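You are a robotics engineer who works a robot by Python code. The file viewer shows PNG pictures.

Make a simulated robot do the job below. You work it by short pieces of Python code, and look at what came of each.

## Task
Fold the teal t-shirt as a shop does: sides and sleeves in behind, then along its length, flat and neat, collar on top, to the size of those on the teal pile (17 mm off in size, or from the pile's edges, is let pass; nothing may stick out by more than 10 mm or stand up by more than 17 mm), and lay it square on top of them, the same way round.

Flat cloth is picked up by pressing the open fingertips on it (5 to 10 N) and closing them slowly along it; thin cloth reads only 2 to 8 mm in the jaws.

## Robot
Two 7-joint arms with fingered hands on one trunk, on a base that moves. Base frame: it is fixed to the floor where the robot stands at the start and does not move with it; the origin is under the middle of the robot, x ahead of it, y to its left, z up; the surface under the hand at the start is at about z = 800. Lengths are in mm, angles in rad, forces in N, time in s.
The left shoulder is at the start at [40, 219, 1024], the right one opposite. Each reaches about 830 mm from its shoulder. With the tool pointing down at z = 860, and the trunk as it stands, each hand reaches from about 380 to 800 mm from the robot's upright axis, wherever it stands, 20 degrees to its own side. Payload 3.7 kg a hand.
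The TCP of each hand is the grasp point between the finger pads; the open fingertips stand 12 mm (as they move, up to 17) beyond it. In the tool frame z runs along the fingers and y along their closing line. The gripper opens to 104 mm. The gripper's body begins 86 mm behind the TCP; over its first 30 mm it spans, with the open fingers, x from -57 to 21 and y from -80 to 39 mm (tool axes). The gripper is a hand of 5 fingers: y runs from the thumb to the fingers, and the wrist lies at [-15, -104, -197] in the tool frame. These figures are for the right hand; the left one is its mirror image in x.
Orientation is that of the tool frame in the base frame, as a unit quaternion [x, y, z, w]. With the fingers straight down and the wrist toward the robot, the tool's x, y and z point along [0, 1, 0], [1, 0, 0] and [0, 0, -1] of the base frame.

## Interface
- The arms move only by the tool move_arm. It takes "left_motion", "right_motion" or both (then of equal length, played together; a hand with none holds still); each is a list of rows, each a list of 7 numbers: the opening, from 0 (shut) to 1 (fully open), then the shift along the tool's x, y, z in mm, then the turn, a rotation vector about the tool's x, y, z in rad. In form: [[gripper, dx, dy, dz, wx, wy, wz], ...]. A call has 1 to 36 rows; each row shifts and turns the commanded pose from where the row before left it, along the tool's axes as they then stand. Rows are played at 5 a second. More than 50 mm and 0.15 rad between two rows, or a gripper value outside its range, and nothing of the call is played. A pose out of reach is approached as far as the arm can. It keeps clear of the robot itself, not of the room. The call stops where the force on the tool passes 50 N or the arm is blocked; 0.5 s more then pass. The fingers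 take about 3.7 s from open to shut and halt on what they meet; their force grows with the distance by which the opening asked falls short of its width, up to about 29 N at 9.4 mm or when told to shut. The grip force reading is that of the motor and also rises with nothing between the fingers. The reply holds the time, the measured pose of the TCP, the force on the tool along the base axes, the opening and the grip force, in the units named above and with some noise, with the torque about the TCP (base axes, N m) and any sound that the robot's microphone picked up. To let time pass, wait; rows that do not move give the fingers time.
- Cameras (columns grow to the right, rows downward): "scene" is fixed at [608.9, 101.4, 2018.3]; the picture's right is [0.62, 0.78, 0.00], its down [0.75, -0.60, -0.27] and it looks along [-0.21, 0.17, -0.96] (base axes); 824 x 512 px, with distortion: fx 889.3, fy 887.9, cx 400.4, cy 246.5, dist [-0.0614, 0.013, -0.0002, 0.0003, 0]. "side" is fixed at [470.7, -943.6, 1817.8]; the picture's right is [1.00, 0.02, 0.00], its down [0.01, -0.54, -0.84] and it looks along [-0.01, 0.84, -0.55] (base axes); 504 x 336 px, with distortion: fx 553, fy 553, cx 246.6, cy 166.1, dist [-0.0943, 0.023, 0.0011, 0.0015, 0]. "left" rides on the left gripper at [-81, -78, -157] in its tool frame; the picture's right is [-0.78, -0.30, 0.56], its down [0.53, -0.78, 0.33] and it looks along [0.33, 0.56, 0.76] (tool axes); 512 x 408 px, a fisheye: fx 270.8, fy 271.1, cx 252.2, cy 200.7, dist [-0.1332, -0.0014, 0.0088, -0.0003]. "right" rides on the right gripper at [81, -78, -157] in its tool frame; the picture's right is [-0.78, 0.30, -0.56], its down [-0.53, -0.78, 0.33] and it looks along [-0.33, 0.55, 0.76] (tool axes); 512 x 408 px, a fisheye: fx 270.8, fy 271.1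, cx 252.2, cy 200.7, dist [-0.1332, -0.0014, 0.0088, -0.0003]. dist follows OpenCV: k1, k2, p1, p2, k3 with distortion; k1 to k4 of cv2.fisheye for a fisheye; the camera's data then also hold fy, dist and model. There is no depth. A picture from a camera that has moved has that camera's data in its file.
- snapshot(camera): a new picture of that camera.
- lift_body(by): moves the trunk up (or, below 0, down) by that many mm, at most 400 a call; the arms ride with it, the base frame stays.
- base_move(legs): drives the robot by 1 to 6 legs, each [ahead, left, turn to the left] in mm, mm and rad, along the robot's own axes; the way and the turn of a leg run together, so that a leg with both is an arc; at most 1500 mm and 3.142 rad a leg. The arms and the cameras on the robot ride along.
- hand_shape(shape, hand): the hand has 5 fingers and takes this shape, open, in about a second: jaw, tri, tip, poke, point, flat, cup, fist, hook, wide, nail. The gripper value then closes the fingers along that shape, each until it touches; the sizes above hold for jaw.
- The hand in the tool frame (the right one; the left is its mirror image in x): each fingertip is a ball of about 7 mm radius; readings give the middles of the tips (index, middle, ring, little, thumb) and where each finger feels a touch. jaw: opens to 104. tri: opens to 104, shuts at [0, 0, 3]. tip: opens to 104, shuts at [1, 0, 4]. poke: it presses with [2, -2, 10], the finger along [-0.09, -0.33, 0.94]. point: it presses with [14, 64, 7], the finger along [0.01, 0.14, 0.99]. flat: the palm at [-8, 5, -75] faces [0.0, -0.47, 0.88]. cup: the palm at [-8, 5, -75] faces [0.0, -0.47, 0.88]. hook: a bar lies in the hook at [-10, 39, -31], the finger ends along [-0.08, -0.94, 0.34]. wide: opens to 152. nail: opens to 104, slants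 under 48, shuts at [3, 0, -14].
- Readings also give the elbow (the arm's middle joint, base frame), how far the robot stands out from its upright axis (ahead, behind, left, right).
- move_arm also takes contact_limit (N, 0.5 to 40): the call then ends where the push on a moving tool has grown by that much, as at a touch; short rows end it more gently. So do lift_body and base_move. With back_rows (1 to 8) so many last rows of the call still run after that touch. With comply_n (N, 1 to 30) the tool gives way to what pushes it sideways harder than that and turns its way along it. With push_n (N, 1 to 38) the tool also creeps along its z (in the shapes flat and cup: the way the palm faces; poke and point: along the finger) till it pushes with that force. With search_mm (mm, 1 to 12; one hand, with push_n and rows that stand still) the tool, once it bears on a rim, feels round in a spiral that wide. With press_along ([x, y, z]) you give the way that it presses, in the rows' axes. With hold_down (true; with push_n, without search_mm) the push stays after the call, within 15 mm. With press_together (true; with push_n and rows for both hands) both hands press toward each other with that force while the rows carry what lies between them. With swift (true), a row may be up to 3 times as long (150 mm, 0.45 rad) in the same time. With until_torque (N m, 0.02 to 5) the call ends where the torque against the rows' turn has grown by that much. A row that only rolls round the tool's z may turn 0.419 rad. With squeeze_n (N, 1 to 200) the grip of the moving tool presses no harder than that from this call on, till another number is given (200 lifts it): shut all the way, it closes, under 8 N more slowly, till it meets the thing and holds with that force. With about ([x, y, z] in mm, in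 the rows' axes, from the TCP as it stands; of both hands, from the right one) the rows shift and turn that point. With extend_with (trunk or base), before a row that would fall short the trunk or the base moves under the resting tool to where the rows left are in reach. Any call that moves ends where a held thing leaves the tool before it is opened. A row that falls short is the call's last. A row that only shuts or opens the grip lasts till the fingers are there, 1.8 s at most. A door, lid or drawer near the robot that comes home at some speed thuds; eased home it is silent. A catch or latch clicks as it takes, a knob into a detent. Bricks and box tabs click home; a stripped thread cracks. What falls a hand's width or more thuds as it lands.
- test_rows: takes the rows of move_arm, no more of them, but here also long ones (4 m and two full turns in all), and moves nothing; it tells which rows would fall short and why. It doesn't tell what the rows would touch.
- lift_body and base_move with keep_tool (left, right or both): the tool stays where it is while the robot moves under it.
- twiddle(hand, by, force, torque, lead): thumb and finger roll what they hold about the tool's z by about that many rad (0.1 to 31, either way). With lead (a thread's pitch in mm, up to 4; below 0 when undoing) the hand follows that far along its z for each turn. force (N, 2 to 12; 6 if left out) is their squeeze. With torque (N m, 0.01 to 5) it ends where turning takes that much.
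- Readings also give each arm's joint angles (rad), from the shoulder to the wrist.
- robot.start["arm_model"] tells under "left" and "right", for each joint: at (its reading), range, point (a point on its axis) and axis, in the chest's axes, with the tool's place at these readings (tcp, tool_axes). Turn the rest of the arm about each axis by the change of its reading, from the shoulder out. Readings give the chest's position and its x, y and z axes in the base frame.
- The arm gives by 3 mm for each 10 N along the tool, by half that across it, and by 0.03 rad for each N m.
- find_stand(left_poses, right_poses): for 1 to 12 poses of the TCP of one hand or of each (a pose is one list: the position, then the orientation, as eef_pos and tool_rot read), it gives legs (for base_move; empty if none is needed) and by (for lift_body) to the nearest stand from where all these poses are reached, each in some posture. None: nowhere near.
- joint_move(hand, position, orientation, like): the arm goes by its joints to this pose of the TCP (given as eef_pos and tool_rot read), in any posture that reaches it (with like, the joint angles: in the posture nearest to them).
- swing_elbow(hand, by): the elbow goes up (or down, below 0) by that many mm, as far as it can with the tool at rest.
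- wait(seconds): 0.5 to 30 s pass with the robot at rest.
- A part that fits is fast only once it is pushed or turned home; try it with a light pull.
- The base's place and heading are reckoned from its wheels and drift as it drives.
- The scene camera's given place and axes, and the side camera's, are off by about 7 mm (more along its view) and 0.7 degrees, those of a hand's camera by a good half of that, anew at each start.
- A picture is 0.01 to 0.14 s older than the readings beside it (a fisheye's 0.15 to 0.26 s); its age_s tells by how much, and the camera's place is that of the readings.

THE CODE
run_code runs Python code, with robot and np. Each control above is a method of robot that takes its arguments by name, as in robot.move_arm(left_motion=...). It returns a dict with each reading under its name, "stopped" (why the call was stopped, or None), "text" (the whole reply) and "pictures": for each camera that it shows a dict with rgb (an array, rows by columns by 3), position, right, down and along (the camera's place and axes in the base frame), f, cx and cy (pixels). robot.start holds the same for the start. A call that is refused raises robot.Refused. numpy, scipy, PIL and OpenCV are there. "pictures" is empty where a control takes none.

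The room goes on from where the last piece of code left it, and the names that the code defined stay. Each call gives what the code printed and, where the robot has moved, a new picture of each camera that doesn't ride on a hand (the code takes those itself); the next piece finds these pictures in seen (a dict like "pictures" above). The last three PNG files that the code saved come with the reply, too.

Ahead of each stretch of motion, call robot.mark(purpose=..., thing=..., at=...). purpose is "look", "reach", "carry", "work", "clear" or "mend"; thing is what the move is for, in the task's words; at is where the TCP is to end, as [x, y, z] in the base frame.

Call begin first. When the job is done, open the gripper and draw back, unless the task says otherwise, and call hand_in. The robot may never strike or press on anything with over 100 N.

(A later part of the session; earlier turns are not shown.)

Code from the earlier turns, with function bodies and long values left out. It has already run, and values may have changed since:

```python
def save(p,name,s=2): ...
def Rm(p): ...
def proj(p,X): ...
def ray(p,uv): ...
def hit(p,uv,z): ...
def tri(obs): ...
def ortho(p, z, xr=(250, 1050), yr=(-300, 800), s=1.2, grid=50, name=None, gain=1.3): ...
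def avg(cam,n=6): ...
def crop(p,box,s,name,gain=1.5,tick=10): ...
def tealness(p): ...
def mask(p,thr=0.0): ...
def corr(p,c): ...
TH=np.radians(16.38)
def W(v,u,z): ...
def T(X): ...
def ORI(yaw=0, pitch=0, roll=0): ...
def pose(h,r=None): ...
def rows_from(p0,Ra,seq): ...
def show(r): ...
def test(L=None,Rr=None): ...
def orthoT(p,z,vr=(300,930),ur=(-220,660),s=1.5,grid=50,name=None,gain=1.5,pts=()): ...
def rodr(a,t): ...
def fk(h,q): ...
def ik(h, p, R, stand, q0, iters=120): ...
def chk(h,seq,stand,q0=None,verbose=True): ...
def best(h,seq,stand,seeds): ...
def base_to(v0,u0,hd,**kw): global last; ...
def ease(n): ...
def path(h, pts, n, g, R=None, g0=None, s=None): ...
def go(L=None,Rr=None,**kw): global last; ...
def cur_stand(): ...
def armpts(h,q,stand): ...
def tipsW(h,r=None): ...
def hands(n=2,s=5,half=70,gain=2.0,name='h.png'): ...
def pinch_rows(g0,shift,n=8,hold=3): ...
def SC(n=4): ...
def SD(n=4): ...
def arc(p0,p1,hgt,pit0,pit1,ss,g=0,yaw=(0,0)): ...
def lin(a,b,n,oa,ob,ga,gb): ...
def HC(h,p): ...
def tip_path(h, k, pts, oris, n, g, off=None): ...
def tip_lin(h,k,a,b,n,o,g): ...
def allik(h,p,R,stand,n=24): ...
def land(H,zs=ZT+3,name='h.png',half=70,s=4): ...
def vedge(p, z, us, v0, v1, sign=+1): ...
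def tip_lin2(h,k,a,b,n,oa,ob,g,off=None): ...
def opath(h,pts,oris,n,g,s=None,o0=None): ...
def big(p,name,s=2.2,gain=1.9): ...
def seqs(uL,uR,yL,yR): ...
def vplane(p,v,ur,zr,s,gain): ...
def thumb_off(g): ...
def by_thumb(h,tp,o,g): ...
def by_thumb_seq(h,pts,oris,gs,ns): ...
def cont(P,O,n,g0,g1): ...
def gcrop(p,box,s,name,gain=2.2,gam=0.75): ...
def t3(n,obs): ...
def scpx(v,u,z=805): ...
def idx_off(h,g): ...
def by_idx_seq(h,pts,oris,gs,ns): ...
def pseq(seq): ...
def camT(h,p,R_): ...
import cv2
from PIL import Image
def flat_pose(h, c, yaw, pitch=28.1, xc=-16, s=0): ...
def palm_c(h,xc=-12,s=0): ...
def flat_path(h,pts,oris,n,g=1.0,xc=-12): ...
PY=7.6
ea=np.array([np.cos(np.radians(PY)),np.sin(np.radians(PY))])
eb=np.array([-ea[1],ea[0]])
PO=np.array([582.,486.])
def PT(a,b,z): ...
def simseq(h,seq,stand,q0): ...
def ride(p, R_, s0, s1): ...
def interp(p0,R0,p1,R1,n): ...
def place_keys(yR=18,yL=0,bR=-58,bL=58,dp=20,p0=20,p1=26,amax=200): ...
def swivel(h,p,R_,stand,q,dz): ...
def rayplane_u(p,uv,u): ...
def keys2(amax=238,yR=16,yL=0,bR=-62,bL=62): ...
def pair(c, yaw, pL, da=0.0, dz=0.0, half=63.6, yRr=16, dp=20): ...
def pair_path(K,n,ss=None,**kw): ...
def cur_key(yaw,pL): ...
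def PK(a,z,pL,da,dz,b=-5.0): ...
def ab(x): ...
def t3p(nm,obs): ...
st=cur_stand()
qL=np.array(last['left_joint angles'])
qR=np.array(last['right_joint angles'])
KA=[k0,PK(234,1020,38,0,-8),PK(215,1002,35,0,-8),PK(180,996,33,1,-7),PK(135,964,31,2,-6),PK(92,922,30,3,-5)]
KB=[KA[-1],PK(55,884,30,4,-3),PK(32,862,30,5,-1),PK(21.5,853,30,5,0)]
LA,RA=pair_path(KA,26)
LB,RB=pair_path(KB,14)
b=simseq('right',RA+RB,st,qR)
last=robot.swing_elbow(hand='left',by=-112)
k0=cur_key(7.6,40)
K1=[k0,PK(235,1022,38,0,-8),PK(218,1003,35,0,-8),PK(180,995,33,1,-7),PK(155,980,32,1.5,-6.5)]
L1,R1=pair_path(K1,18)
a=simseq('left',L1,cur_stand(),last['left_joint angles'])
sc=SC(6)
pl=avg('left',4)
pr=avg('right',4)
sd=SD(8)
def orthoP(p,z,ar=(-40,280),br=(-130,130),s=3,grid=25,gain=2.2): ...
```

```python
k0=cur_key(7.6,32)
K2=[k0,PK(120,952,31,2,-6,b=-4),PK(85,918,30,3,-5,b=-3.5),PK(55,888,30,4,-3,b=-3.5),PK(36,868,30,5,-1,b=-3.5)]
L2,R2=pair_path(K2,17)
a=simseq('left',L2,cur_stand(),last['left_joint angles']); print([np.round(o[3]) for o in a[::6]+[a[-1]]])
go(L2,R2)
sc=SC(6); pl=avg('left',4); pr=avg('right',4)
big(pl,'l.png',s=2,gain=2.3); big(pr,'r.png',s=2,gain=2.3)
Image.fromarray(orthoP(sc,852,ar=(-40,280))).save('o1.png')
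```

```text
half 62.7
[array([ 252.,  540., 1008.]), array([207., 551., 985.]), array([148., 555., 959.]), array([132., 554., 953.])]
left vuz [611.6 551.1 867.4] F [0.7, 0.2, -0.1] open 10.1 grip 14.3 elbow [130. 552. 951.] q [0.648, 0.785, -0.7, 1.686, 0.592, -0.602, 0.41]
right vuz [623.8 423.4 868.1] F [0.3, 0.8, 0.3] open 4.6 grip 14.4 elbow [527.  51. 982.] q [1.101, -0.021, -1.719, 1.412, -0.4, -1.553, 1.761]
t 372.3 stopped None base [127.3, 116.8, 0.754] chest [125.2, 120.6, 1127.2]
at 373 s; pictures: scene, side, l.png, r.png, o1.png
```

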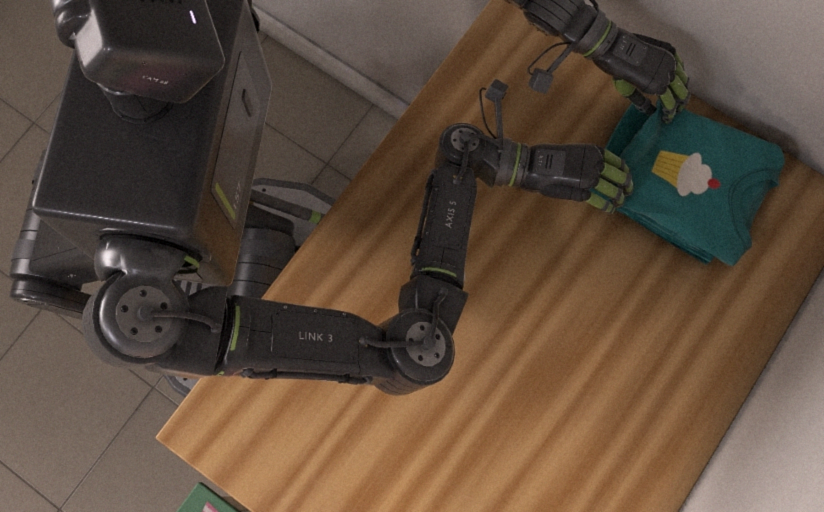

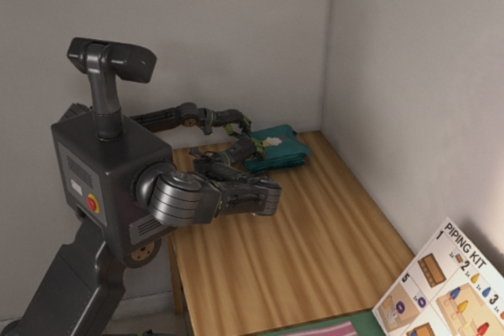

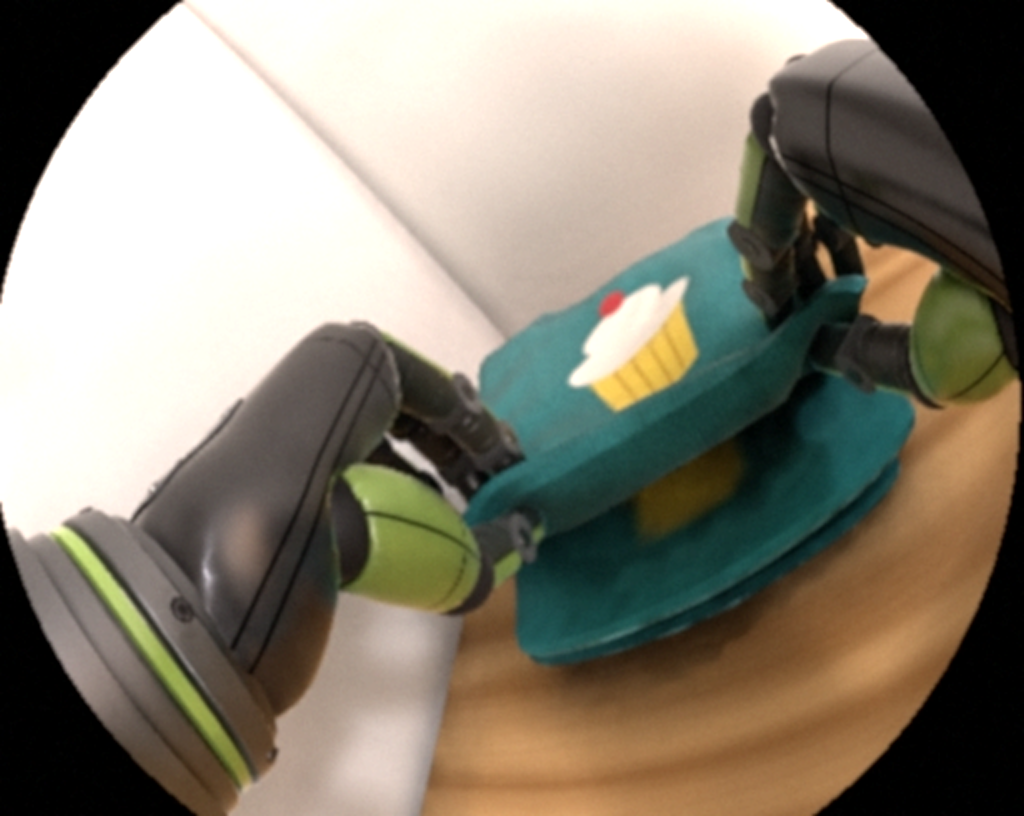

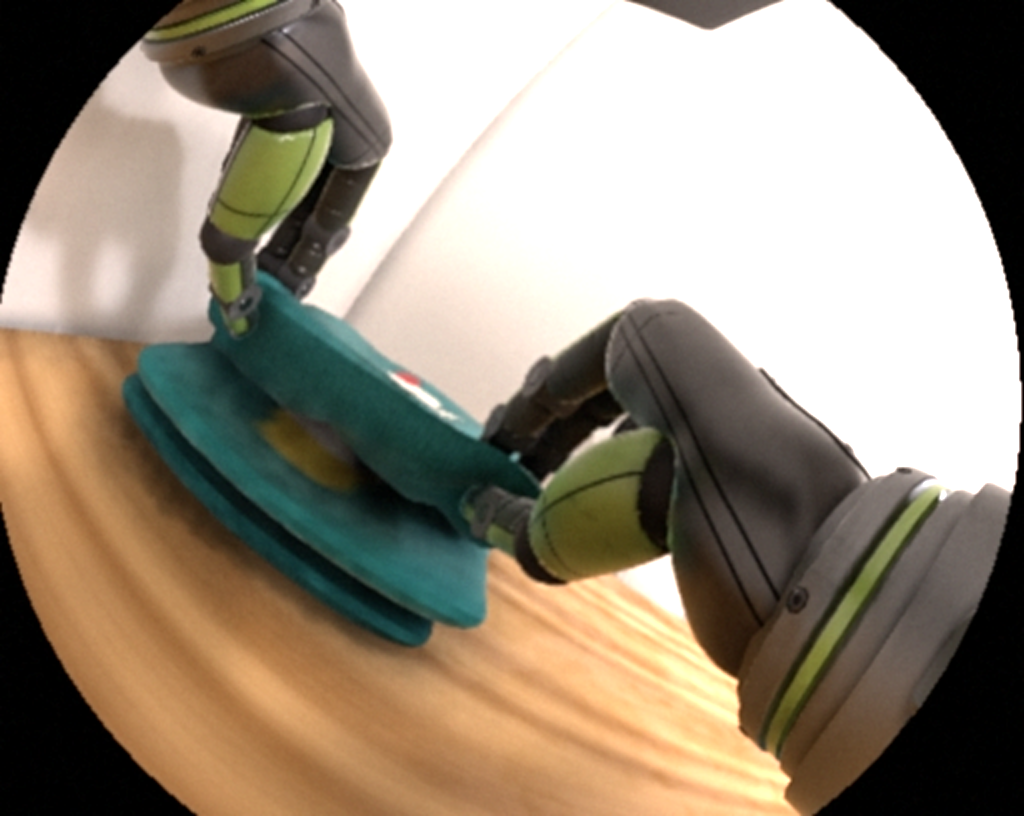

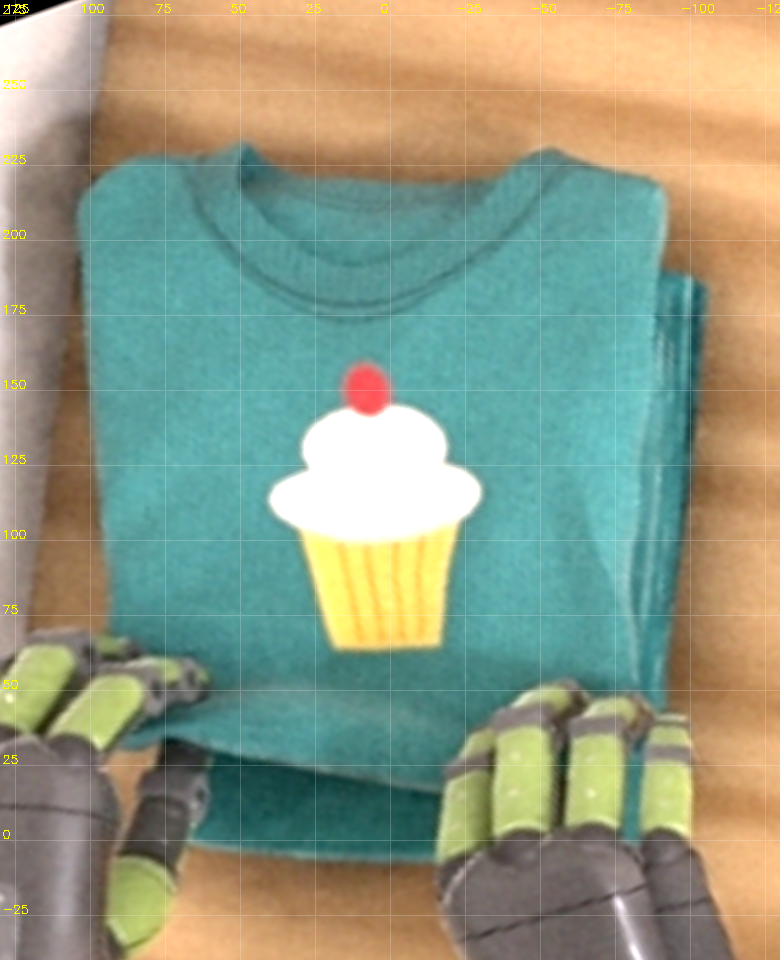

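```python
sd=SD(12); gcrop(sd,(235,110,325,185),11,'d.png',gain=2.8,gam=0.75)
sc=SC(10); gcrop(sc,(660,95,800,280),5.5,'s.png',gain=3,gam=0.75)
pl=avg('left',8); gcrop(pl,(220,95,400,235),5.5,'l.png',gain=2.6,gam=0.8)
```

```text
at 373 s; pictures: d.png, s.png, l.png
```

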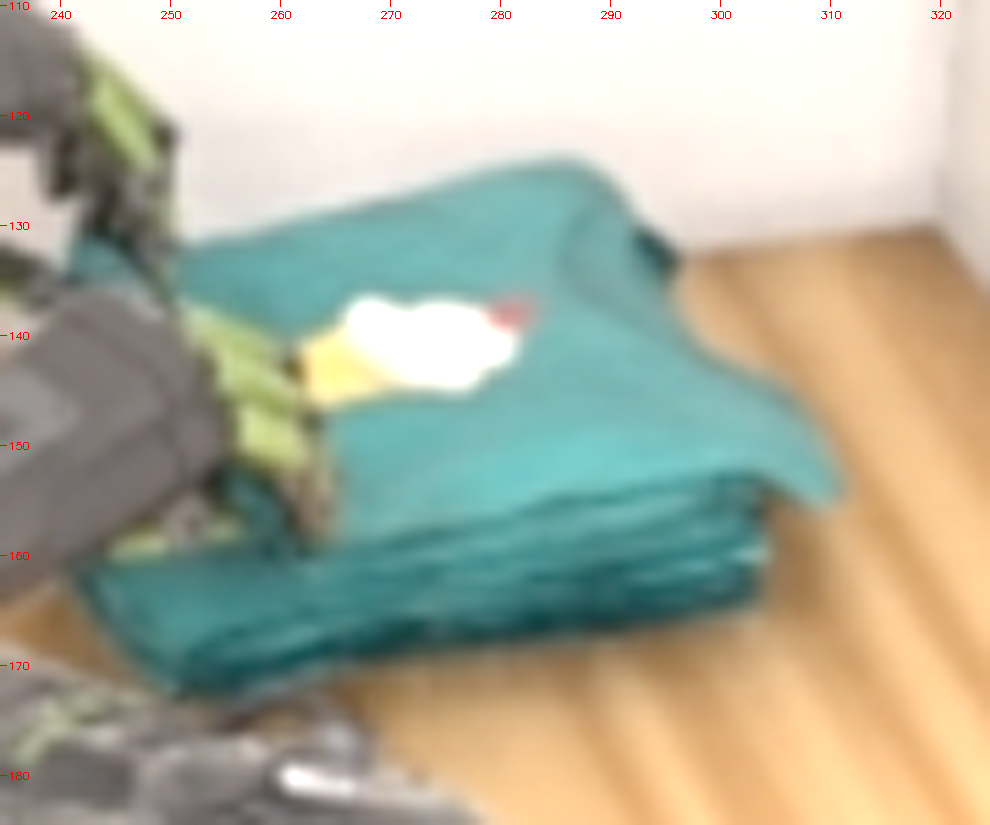

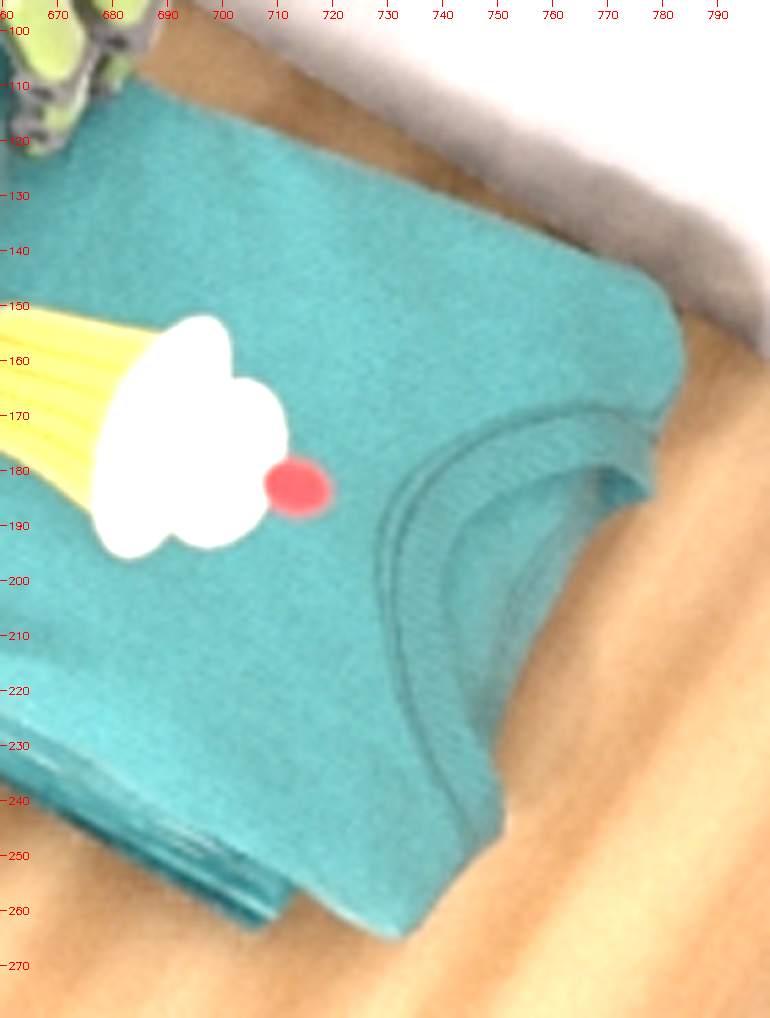

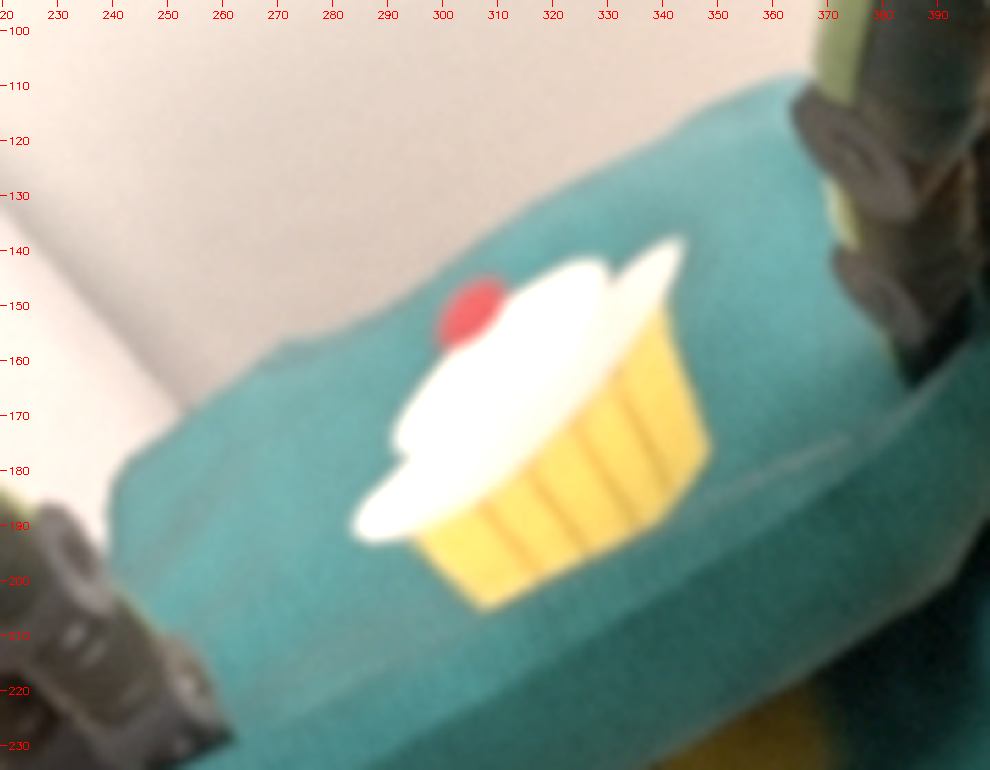

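```python
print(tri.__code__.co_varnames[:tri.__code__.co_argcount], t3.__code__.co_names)
def tp(nm,obs):
    A=np.zeros((3,3)); bb=np.zeros(3)
    for p,uv in obs:
        o=np.array(p['position'],float); d=np.array(hit(p,uv,o[2]-100 if True else 0)).reshape(3)-o; d/=np.linalg.norm(d)
        M=np.eye(3)-np.outer(d,d); A+=M; bb+=M@o
    X=np.linalg.solve(A,bb)
    print(nm,'abz',ab(T(X)),[np.round(np.array(proj(p,X)).reshape(2)-uv,1).tolist() for p,uv in obs]); return X
hl=HC('left',pl)
tp('cherry',[(sc,(713.5,183)),(sd,(281,138))])
tp('cherry l',[(sc,(713.5,183)),(hl,(305,151))])
tp('R shoulder',[(sc,(733,265)),(sd,(311,155))])
tp('L neck',[(sc,(778,185)),(sd,(296,134))])
tp('L shoulder',[(sc,(777,145)),(sd,(286,124))])
tp('cup L bottom',[(sc,(661,151)),(hl,(308,205))]) 
tp('pile R far top',[(sc,(711,255)),(sd,(304,157))])
```

```text
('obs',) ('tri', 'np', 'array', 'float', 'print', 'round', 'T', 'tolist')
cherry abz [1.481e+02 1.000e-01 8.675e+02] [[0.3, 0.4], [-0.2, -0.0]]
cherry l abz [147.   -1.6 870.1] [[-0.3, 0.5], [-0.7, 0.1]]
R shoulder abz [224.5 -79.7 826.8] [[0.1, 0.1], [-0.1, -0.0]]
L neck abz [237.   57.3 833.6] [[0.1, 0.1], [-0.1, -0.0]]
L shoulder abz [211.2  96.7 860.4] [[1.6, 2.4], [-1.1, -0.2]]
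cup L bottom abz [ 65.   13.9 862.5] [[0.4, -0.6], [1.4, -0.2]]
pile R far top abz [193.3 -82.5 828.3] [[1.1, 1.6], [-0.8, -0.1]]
at 373 s; pictures: none, as the robot has not moved
```

```python
k0=cur_key(7.6,30)
K3=[k0,PK(24,860,30,4,-1,b=-4.5),PK(15,856,30,3.5,-1,b=-5)]
L3,R3=pair_path(K3,8)
go(L3,R3)
sc=SC(8); pl=avg('left',6); pr=avg('right',6); sd=SD(10)
gcrop(sd,(225,110,325,185),10,'d.png',gain=2.8,gam=0.75)
big(pl,'l.png',s=2,gain=2.3)
Image.fromarray(orthoP(sc,856,ar=(-40,260))).save('o1.png')
```

```text
half 64.1
left vuz [591.7 546.8 856.7] F [1.1, 0.1, 0.6] open 10.1 grip 13.9 elbow [110. 551. 946.] q [0.571, 0.819, -0.668, 1.749, 0.55, -0.602, 0.456]
right vuz [604.4 419.8 856.7] F [0.6, 1.2, 0.3] open 4.6 grip 13.7 elbow [507.  45. 950.] q [0.976, -0.031, -1.634, 1.422, -0.538, -1.56, 1.693]
t 374.7 stopped None base [127.3, 116.8, 0.754] chest [125.1, 120.4, 1127.3]
at 375 s; pictures: scene, side, d.png, l.png, o1.png
```

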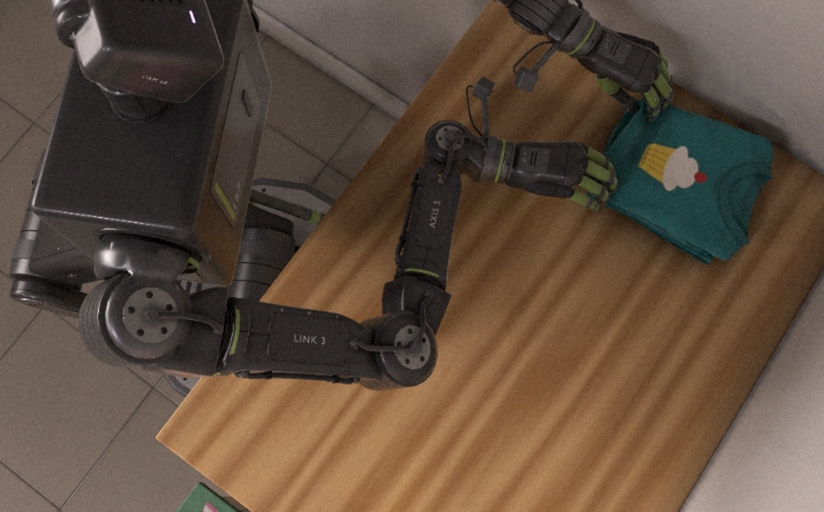

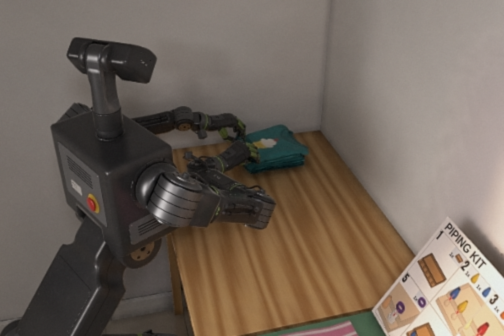

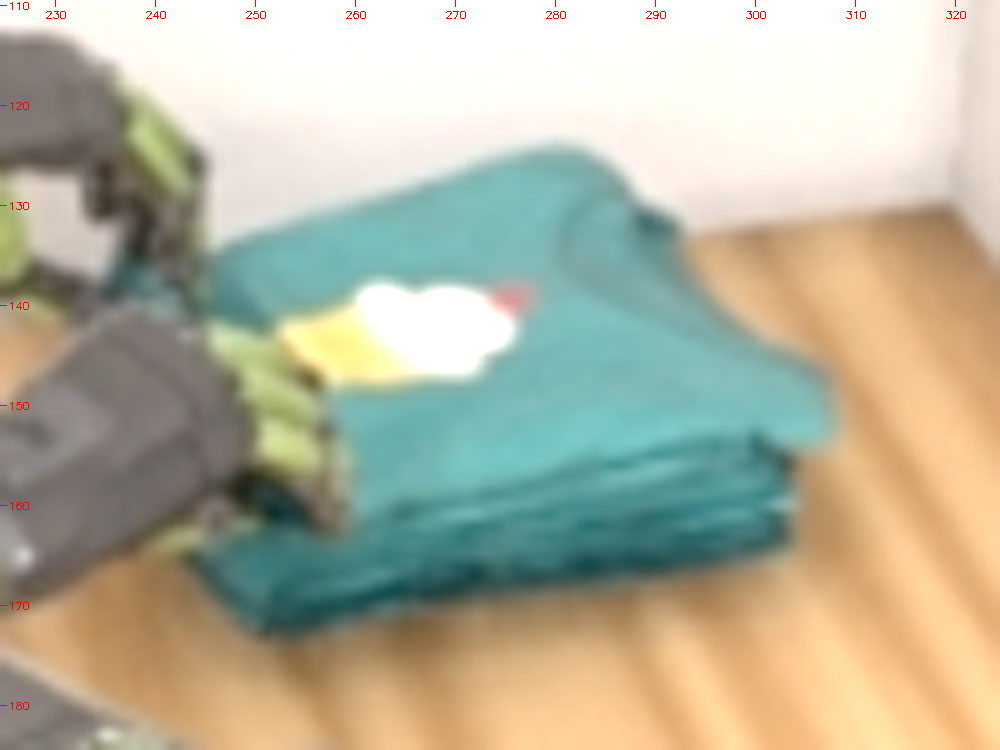

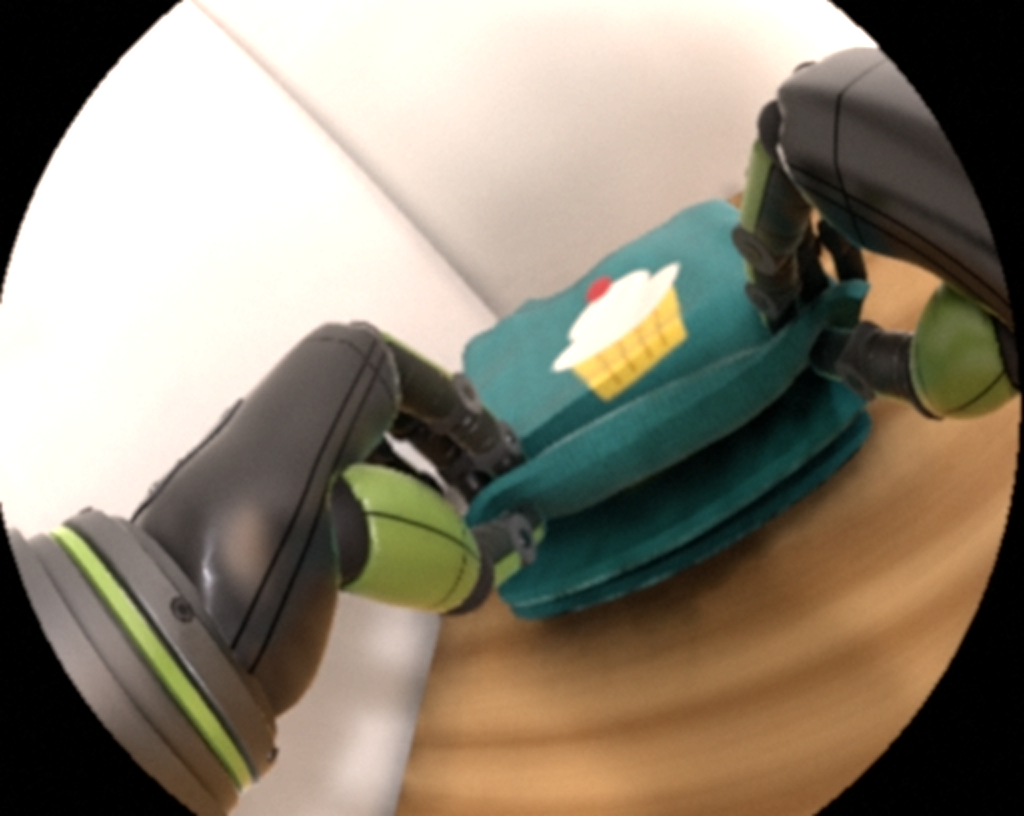

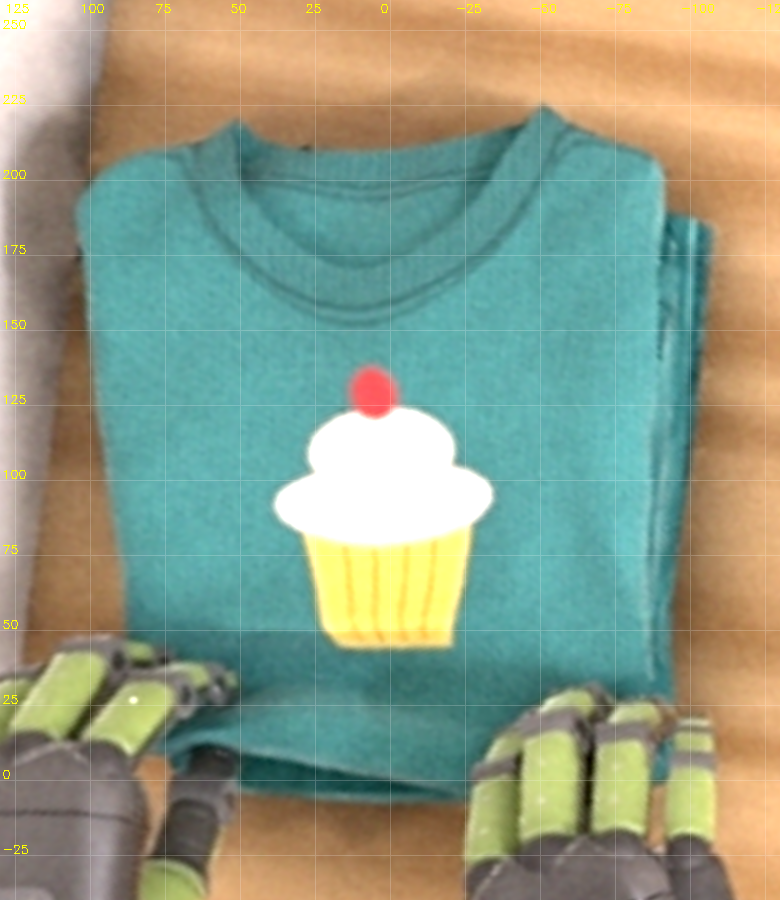

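```python
def cur_thumb(h,g=0): 
    p,R_=pose(h); return T(p+R_.apply(thumb_off(g)))
tl=cur_thumb('left'); tr=cur_thumb('right'); print(ab(tl),ab(tr),[ab(T(x)) for x in tipsW('left')],[ab(T(x)) for x in tipsW('right')])
al=ab(tl); ar=ab(tr)
robot.mark(purpose='clear',thing='teal t-shirt (let the fold down)',at=list(map(float,W(*PT(0,-5,866)))))
Ls=by_thumb_seq('left',[tl,PT(al[0]-5,al[1],849),PT(-22,al[1],849)],[(PY,30),(PY,29),(PY,26)],[0,0.16,0.38],[3,5])
Rs=by_thumb_seq('right',[tr,PT(ar[0]-5,ar[1]-1,848),PT(-26,ar[1]-4,849)],[(PY+16,50),(PY+16,49),(PY+16,46)],[0,0.16,0.38],[3,5])
for a,b in zip(Ls,Rs):
    print(ab(T(a[0])),ab(T(b[0])),'idx',ab(T(a[0]+a[1].apply(idx_off('left',a[2])))),ab(T(b[0]+b[1].apply(idx_off('right',b[2])))),round(np.linalg.norm(camT('left',*a[:2])-camT('right',*b[:2]))))
x=simseq('left',Ls,cur_stand(),last['left_joint angles']); y=simseq('right',Rs,cur_stand(),last['right_joint angles']); print(np.round(x[-1][3]),np.round(y[-1][3]),np.round(y[-1][4]))
test(Ls,Rs)
```

```text
[ 12.   59.  850.5] [ 10.4 -69.4 849. ] [array([ 31. ,  53.5, 859.1]), array([ 29.5,  70. , 859.3]), array([ 25. ,  87.2, 861.4]), array([ 19.8, 102.2, 871.4]), array([ 13.5,  56.3, 854. ])] [array([ 22.5, -60.1, 863.2]), array([ 27.2, -76.4, 861.5]), array([ 25.6, -95.2, 860.3]), array([  21.2, -110.3,  869. ]), array([ 10.9, -67.2, 851.1])]
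[ 18.5  59.  857.5] [ 13.6 -68.4 858.5] idx [ 28.8  53.  859.1] [ 20.8 -60.1 863.5] 73
[ 19.2  59.  858.3] [ 13.7 -68.2 860.2] idx [ 32.   53.  861.2] [ 22.7 -59.4 867.3] 72
[ 20.1  59.  859.1] [ 13.9 -68.  862. ] idx [ 35.3  53.  863.2] [ 24.6 -58.6 871. ] 72
[ 16.4  59.  860. ] [  9.2 -68.1 863.8] idx [ 33.7  53.  865.1] [ 21.5 -58.3 874.4] 72
[ 12.7  59.  861. ] [  4.6 -68.2 865.6] idx [ 32.1  53.  866.9] [ 18.5 -58.  877.7] 73
[  9.1  59.  861.8] [-1.000e-01 -6.840e+01  8.673e+02] idx [ 30.5  53.  868.6] [ 15.5 -57.7 881. ] 73
[  5.5  59.  862.6] [ -4.6 -68.5 869. ] idx [ 29.   53.  870.2] [ 12.5 -57.3 884.2] 73
[  1.9  59.  863.4] [ -9.2 -68.6 870.7] idx [ 27.6  53.  871.7] [  9.7 -56.9 887.3] 74
[105. 561. 961.] [509.  49. 952.] [391. 317. 933.]
every row is in reach
left fingertips at the last pose, as now bent (base frame): [[413.0, 685.0, 864.0], [405.0, 700.0, 864.0], [394.0, 714.0, 866.0], [384.0, 726.0, 877.0], [396.0, 682.0, 859.0]]
right fingertips at the last pose, as now bent (base frame): [[446.0, 577.0, 875.0], [457.0, 563.0, 875.0], [462.0, 546.0, 873.0], [464.0, 530.0, 883.0], [437.0, 564.0, 864.0]]
at 375 s; pictures: scene, side
```

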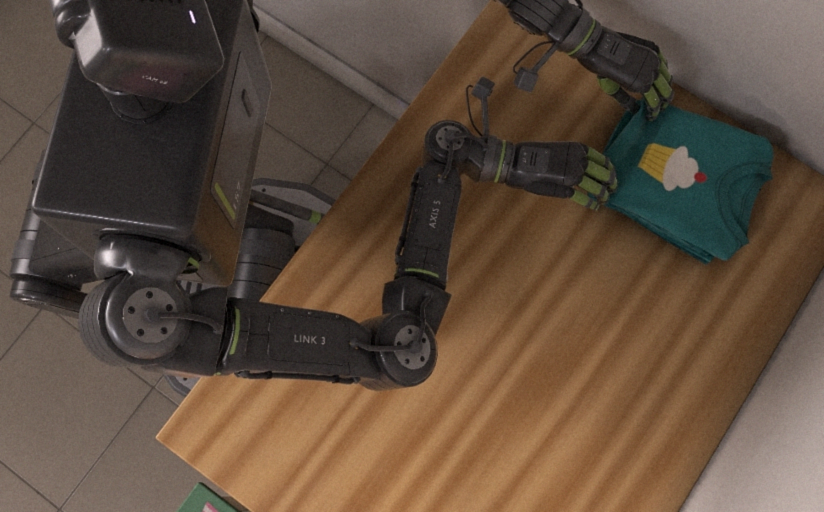

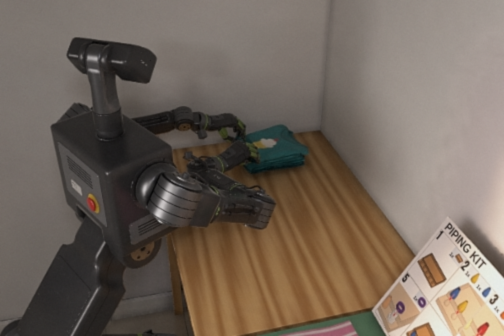

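```python
go(Ls,Rs)
sc=SC(8); pl=avg('left',6); pr=avg('right',6); sd=SD(10)
big(pl,'l.png',s=2,gain=2.3); big(pr,'r.png',s=2,gain=2.3)
Image.fromarray(orthoP(sc,852,ar=(-50,250))).save('o1.png')
```

```text
left vuz [575.3 545.2 862.4] F [0.7, 0.3, -0.3] open 38.7 grip 0.1 elbow [105. 561. 961.] q [0.606, 0.871, -0.689, 1.801, 0.63, -0.693, 0.44]
right vuz [581.7 418.  870.2] F [0.2, 0.3, -0.1] open 39.4 grip 0.1 elbow [506.  47. 951.] q [0.976, -0.042, -1.585, 1.513, -0.473, -1.623, 1.602]
t 377.4 stopped None base [127.3, 116.8, 0.754] chest [124.9, 120.6, 1127.3]
at 377 s; pictures: scene, side, l.png, r.png, o1.png
```

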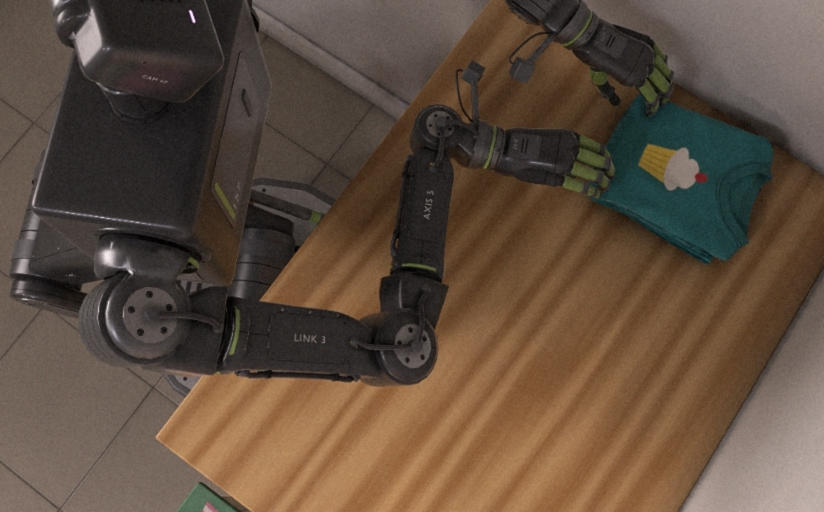

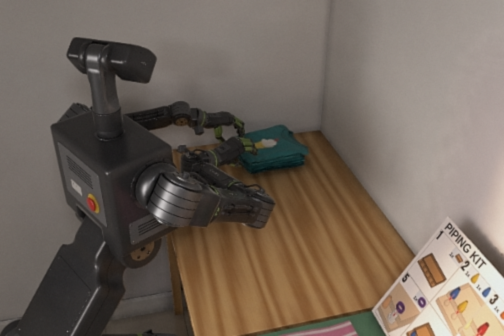

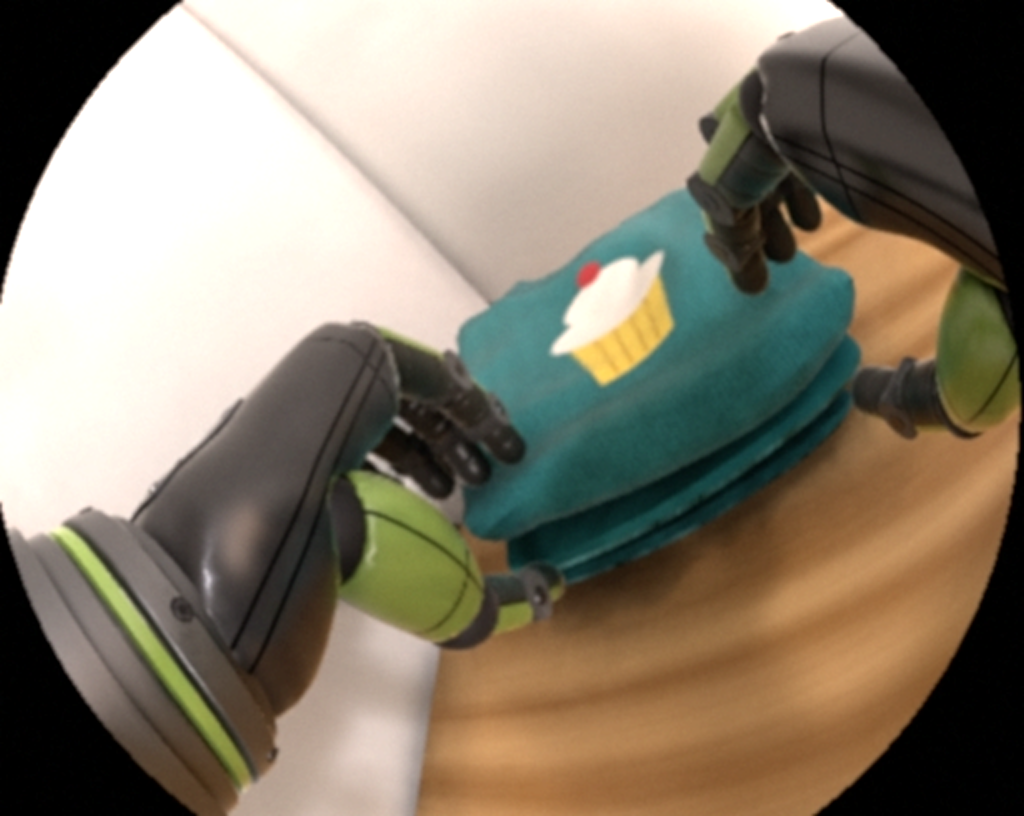

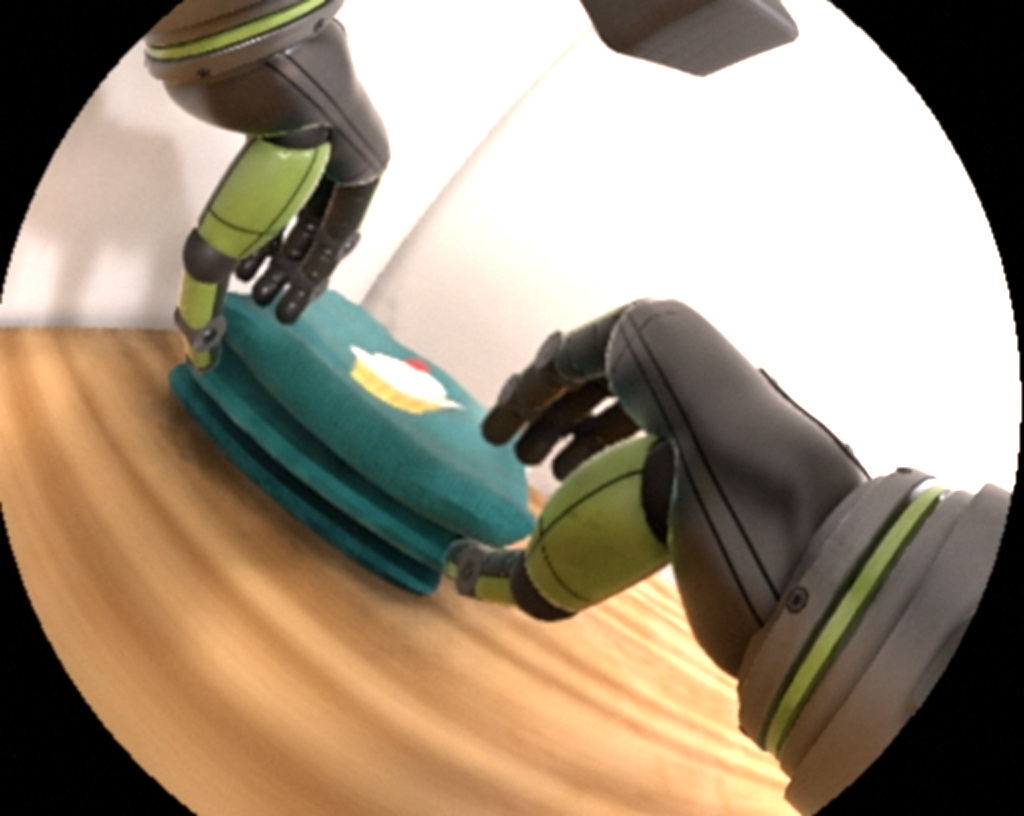

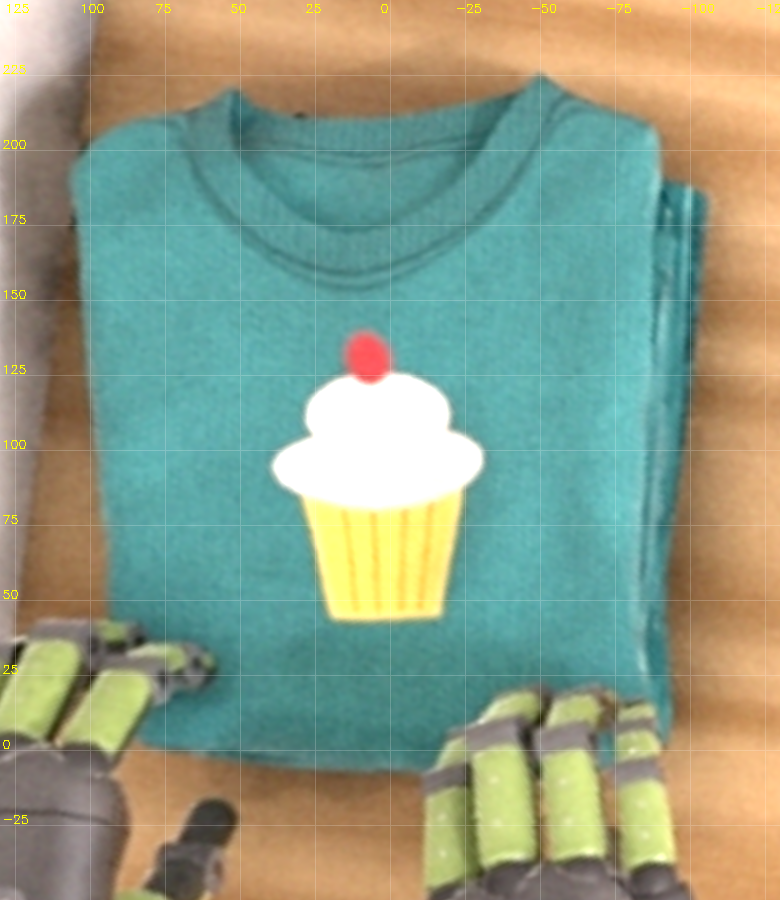

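```python
st=cur_stand()
n=10
tl=T(pose('left')[0]); tr=T(pose('right')[0])
Ls=opath('left',[(tl[0]-12,tl[1]-2,905),(530,525,975),(515,515,1010)],[(PY,26),(PY+2,22),(PY+3,18)],n,0.38,o0=(PY,26))
Rs=opath('right',[(tr[0]-6,tr[1]+4,890)],[(PY+15,38)],n,0.38,o0=(PY+16,46))
x=simseq('left',Ls,st,last['left_joint angles']); print([np.round(o[3]) for o in x[::3]],np.round(x[-1][0],2))
y=simseq('right',Rs,st,last['right_joint angles'])
for yw in (0,8,14):
    seq=[flat_pose('right',PT(a,b,z),PY+yw,32,-12)+(1,) for a,b,z in [(20,-30,925),(60,-10,900),(105,0,880),(105,0,855),(88,0,850)]]
    o=simseq('right',seq,st,y[-1][0])
    print(yw,np.round(o[-1][0],2),round(max(k[1] for k in o),1),np.round(o[-1][3]),np.round(o[-1][4]),np.round(camT('right',*seq[-1][:2])))
print([round(np.linalg.norm(camT('left',*a[:2])-camT('right',*b[:2]))) for a,b in zip(Ls,Rs)])
test(Ls,Rs)
```

```text
[array([104., 562., 962.]), array([ 95., 575., 984.]), array([  98.,  588., 1013.]), array([ 112.,  593., 1028.])] [ 0.9   0.99 -0.6   2.1   0.91 -1.25  0.57]
0 [ 1.02 -0.36 -1.44  0.61 -0.25 -1.25  1.72] 55.1 [461. 134. 998.] [496. 410. 902.] [514. 571. 873.]
8 [ 1.12 -0.36 -1.73  0.61  0.   -1.14  1.79] 34.8 [452. 130. 980.] [497. 408. 897.] [505. 548. 873.]
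14 [ 1.06 -0.36 -1.57  0.6  -0.16 -1.03  1.7 ] 15.4 [455. 132. 987.] [496. 409. 897.] [500. 531. 873.]
[74, 78, 85, 94, 107, 124, 140, 156, 167, 171]
every row is in reach
left fingertips at the last pose, as now bent (base frame): [[376.0, 646.0, 1015.0], [367.0, 661.0, 1014.0], [359.0, 676.0, 1018.0], [351.0, 688.0, 1030.0], [326.0, 627.0, 998.0]]
right fingertips at the last pose, as now bent (base frame): [[448.0, 586.0, 903.0], [459.0, 573.0, 904.0], [468.0, 559.0, 906.0], [473.0, 543.0, 917.0], [418.0, 554.0, 870.0]]
at 377 s; pictures: scene, side
```

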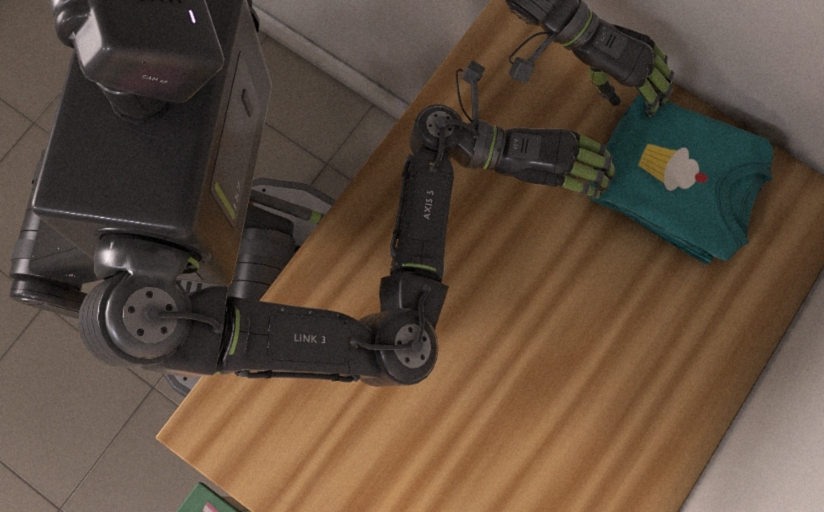

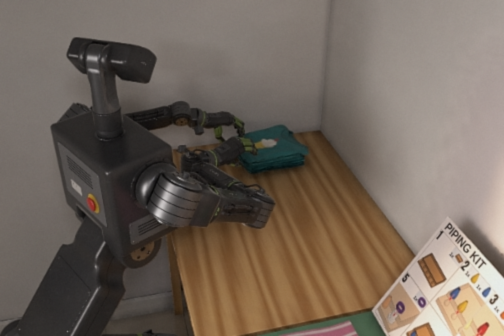

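```python
n=10
Rs=opath('right',[(tr[0]-10,tr[1]-8,895),(555,370,945),(560,320,975)],[(PY+16,44),(PY+20,34),(PY+26,22)],n,0.38,o0=(PY+16,46))
Ls=opath('left',[(tl[0]-4,tl[1]-8,875),(tl[0]+6,tl[1]-35,892)],[(PY,27),(PY,30)],n,0.38,o0=(PY,26))
x=simseq('left',Ls,st,last['left_joint angles']); print([np.round(o[3]) for o in x[::3]],np.round(x[-1][0],2))
y=simseq('right',Rs,st,last['right_joint angles']); print(np.round(y[-1][0],2),np.round(y[-1][3]))
for yw in (0,8):
    seq=[flat_pose('left',PT(a,b,z),PY+yw,32,-12)+(1,) for a,b,z in [(20,15,935),(60,5,900),(105,0,880),(105,0,855),(88,0,850),(135,0,850)]]
    o=simseq('left',seq,st,x[-1][0])
    print(yw,np.round(o[-2][0],2),round(max(k[1] for k in o),1),[np.round(k[3]) for k in o],np.round(o[-2][4]),np.round(camT('left',*seq[-2][:2])))
print([round(np.linalg.norm(camT('left',*a[:2])-camT('right',*b[:2]))) for a,b in zip(Ls,Rs)])
for a,b in zip(Ls,Rs): print(np.round(camT('left',*a[:2])),np.round(camT('right',*b[:2])),np.round(T(b[0]+b[1].apply([-15,-104,-197]))))
test(Ls,Rs)
```

```text
[array([104., 561., 960.]), array([100., 562., 960.]), array([104., 557., 953.]), array([110., 552., 947.])] [ 0.57  0.82 -0.64  1.92  0.49 -0.75  0.55]
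[ 1.09  0.2  -1.16  2.09  0.18 -1.83  1.16] [561. -12. 988.]
0 [ 0.59  0.46 -0.74  1.41  0.25 -0.46  0.49] 0.1 [array([129., 531., 922.]), array([164., 510., 909.]), array([206., 493., 911.]), array([206., 485., 903.]), array([189., 486., 896.]), array([236., 477., 914.])] [482. 476. 894.] [538. 386. 873.]
8 [ 0.55  0.38 -0.67  1.43 -0.02 -0.58  0.68] 0.1 [array([139., 510., 903.]), array([172., 488., 892.]), array([212., 470., 895.]), array([211., 462., 888.]), array([194., 463., 881.]), array([240., 453., 898.])] [487. 450. 894.] [555. 369. 873.]
[71, 68, 64, 68, 82, 98, 115, 131, 142, 146]
[448. 446. 970.] [395. 425. 928.] [390. 318. 937.]
[446. 444. 973.] [391. 422. 940.] [387. 315. 950.]
[444. 441. 977.] [387. 416. 959.] [383. 310. 970.]
[442. 437. 980.] [382. 404. 984.] [381. 298. 997.]
[442. 432. 983.] [ 380.  386. 1011.] [ 382.  280. 1028.]
[442. 426. 986.] [ 384.  367. 1037.] [ 390.  262. 1056.]
[443. 421. 988.] [ 390.  348. 1059.] [ 401.  244. 1081.]
[445. 416. 989.] [ 397.  331. 1076.] [ 413.  228. 1101.]
[447. 412. 989.] [ 403.  319. 1087.] [ 423.  217. 1114.]
[447. 411. 989.] [ 406.  315. 1091.] [ 427.  213. 1119.]
every row is in reach
left fingertips at the last pose, as now bent (base frame): [[440.0, 658.0, 902.0], [432.0, 673.0, 902.0], [424.0, 688.0, 906.0], [414.0, 700.0, 917.0], [393.0, 644.0, 876.0]]
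right fingertips at the last pose, as now bent (base frame): [[459.0, 488.0, 981.0], [473.0, 478.0, 982.0], [485.0, 466.0, 984.0], [495.0, 454.0, 997.0], [432.0, 445.0, 962.0]]
at 377 s; pictures: scene, side
```

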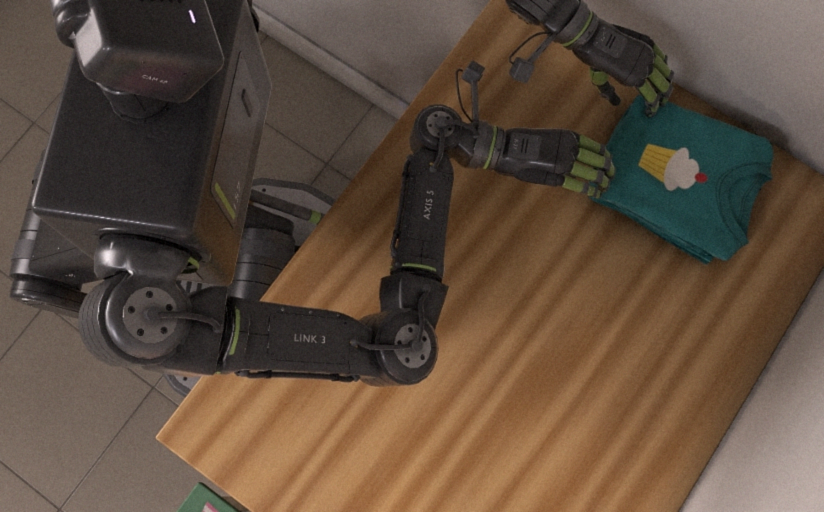

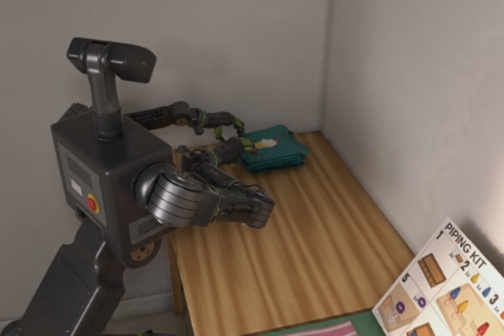

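```python
ph,Rh=flat_pose('left',PT(108,0,880),PY,32,-12)
robot.mark(purpose='mend',thing='teal t-shirt (top half lies too far out)',at=list(map(float,ph)))
go(Ls,Rs)
last=robot.hand_shape(shape='flat',hand='left'); show(last)
sc=SC(8); pr=avg('right',6); sd=SD(10); pl=avg('left',6)
big(pr,'r.png',s=2,gain=2.3)
Image.fromarray(orthoP(sc,852,ar=(-50,250))).save('o1.png')
gcrop(sd,(225,110,325,185),10,'d.png',gain=2.8,gam=0.75)
```

```text
left vuz [581.4 509.6 892.2] F [0.1, 0.4, 0.0] open 38.7 grip 0.1 elbow [111. 554. 949.] q [0.586, 0.829, -0.66, 1.925, 0.482, -0.766, 0.571]
right vuz [560.4 319.8 975.5] F [0.5, -0.1, 0.0] open 39.4 grip 0.1 elbow [562. -14. 991.] q [1.1, 0.204, -1.154, 2.094, 0.195, -1.836, 1.164]
t 379.7 stopped None base [127.3, 116.8, 0.754] chest [125.5, 120.1, 1125.9]
left vuz [581.3 509.6 892.3] F [0.3, 0.5, 0.1] open 95.9 grip 0.0 elbow [111. 554. 949.] q [0.588, 0.829, -0.66, 1.925, 0.482, -0.768, 0.571]
right vuz [560.6 320.  975.3] F [0.4, -0.1, 0.0] open 39.4 grip 0.0 elbow [561. -14. 991.] q [1.1, 0.204, -1.155, 2.093, 0.194, -1.838, 1.164]
t 380.6 stopped None base [127.3, 116.8, 0.754] chest [125.4, 120.1, 1125.9]
at 381 s; pictures: scene, side, r.png, o1.png, d.png
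```

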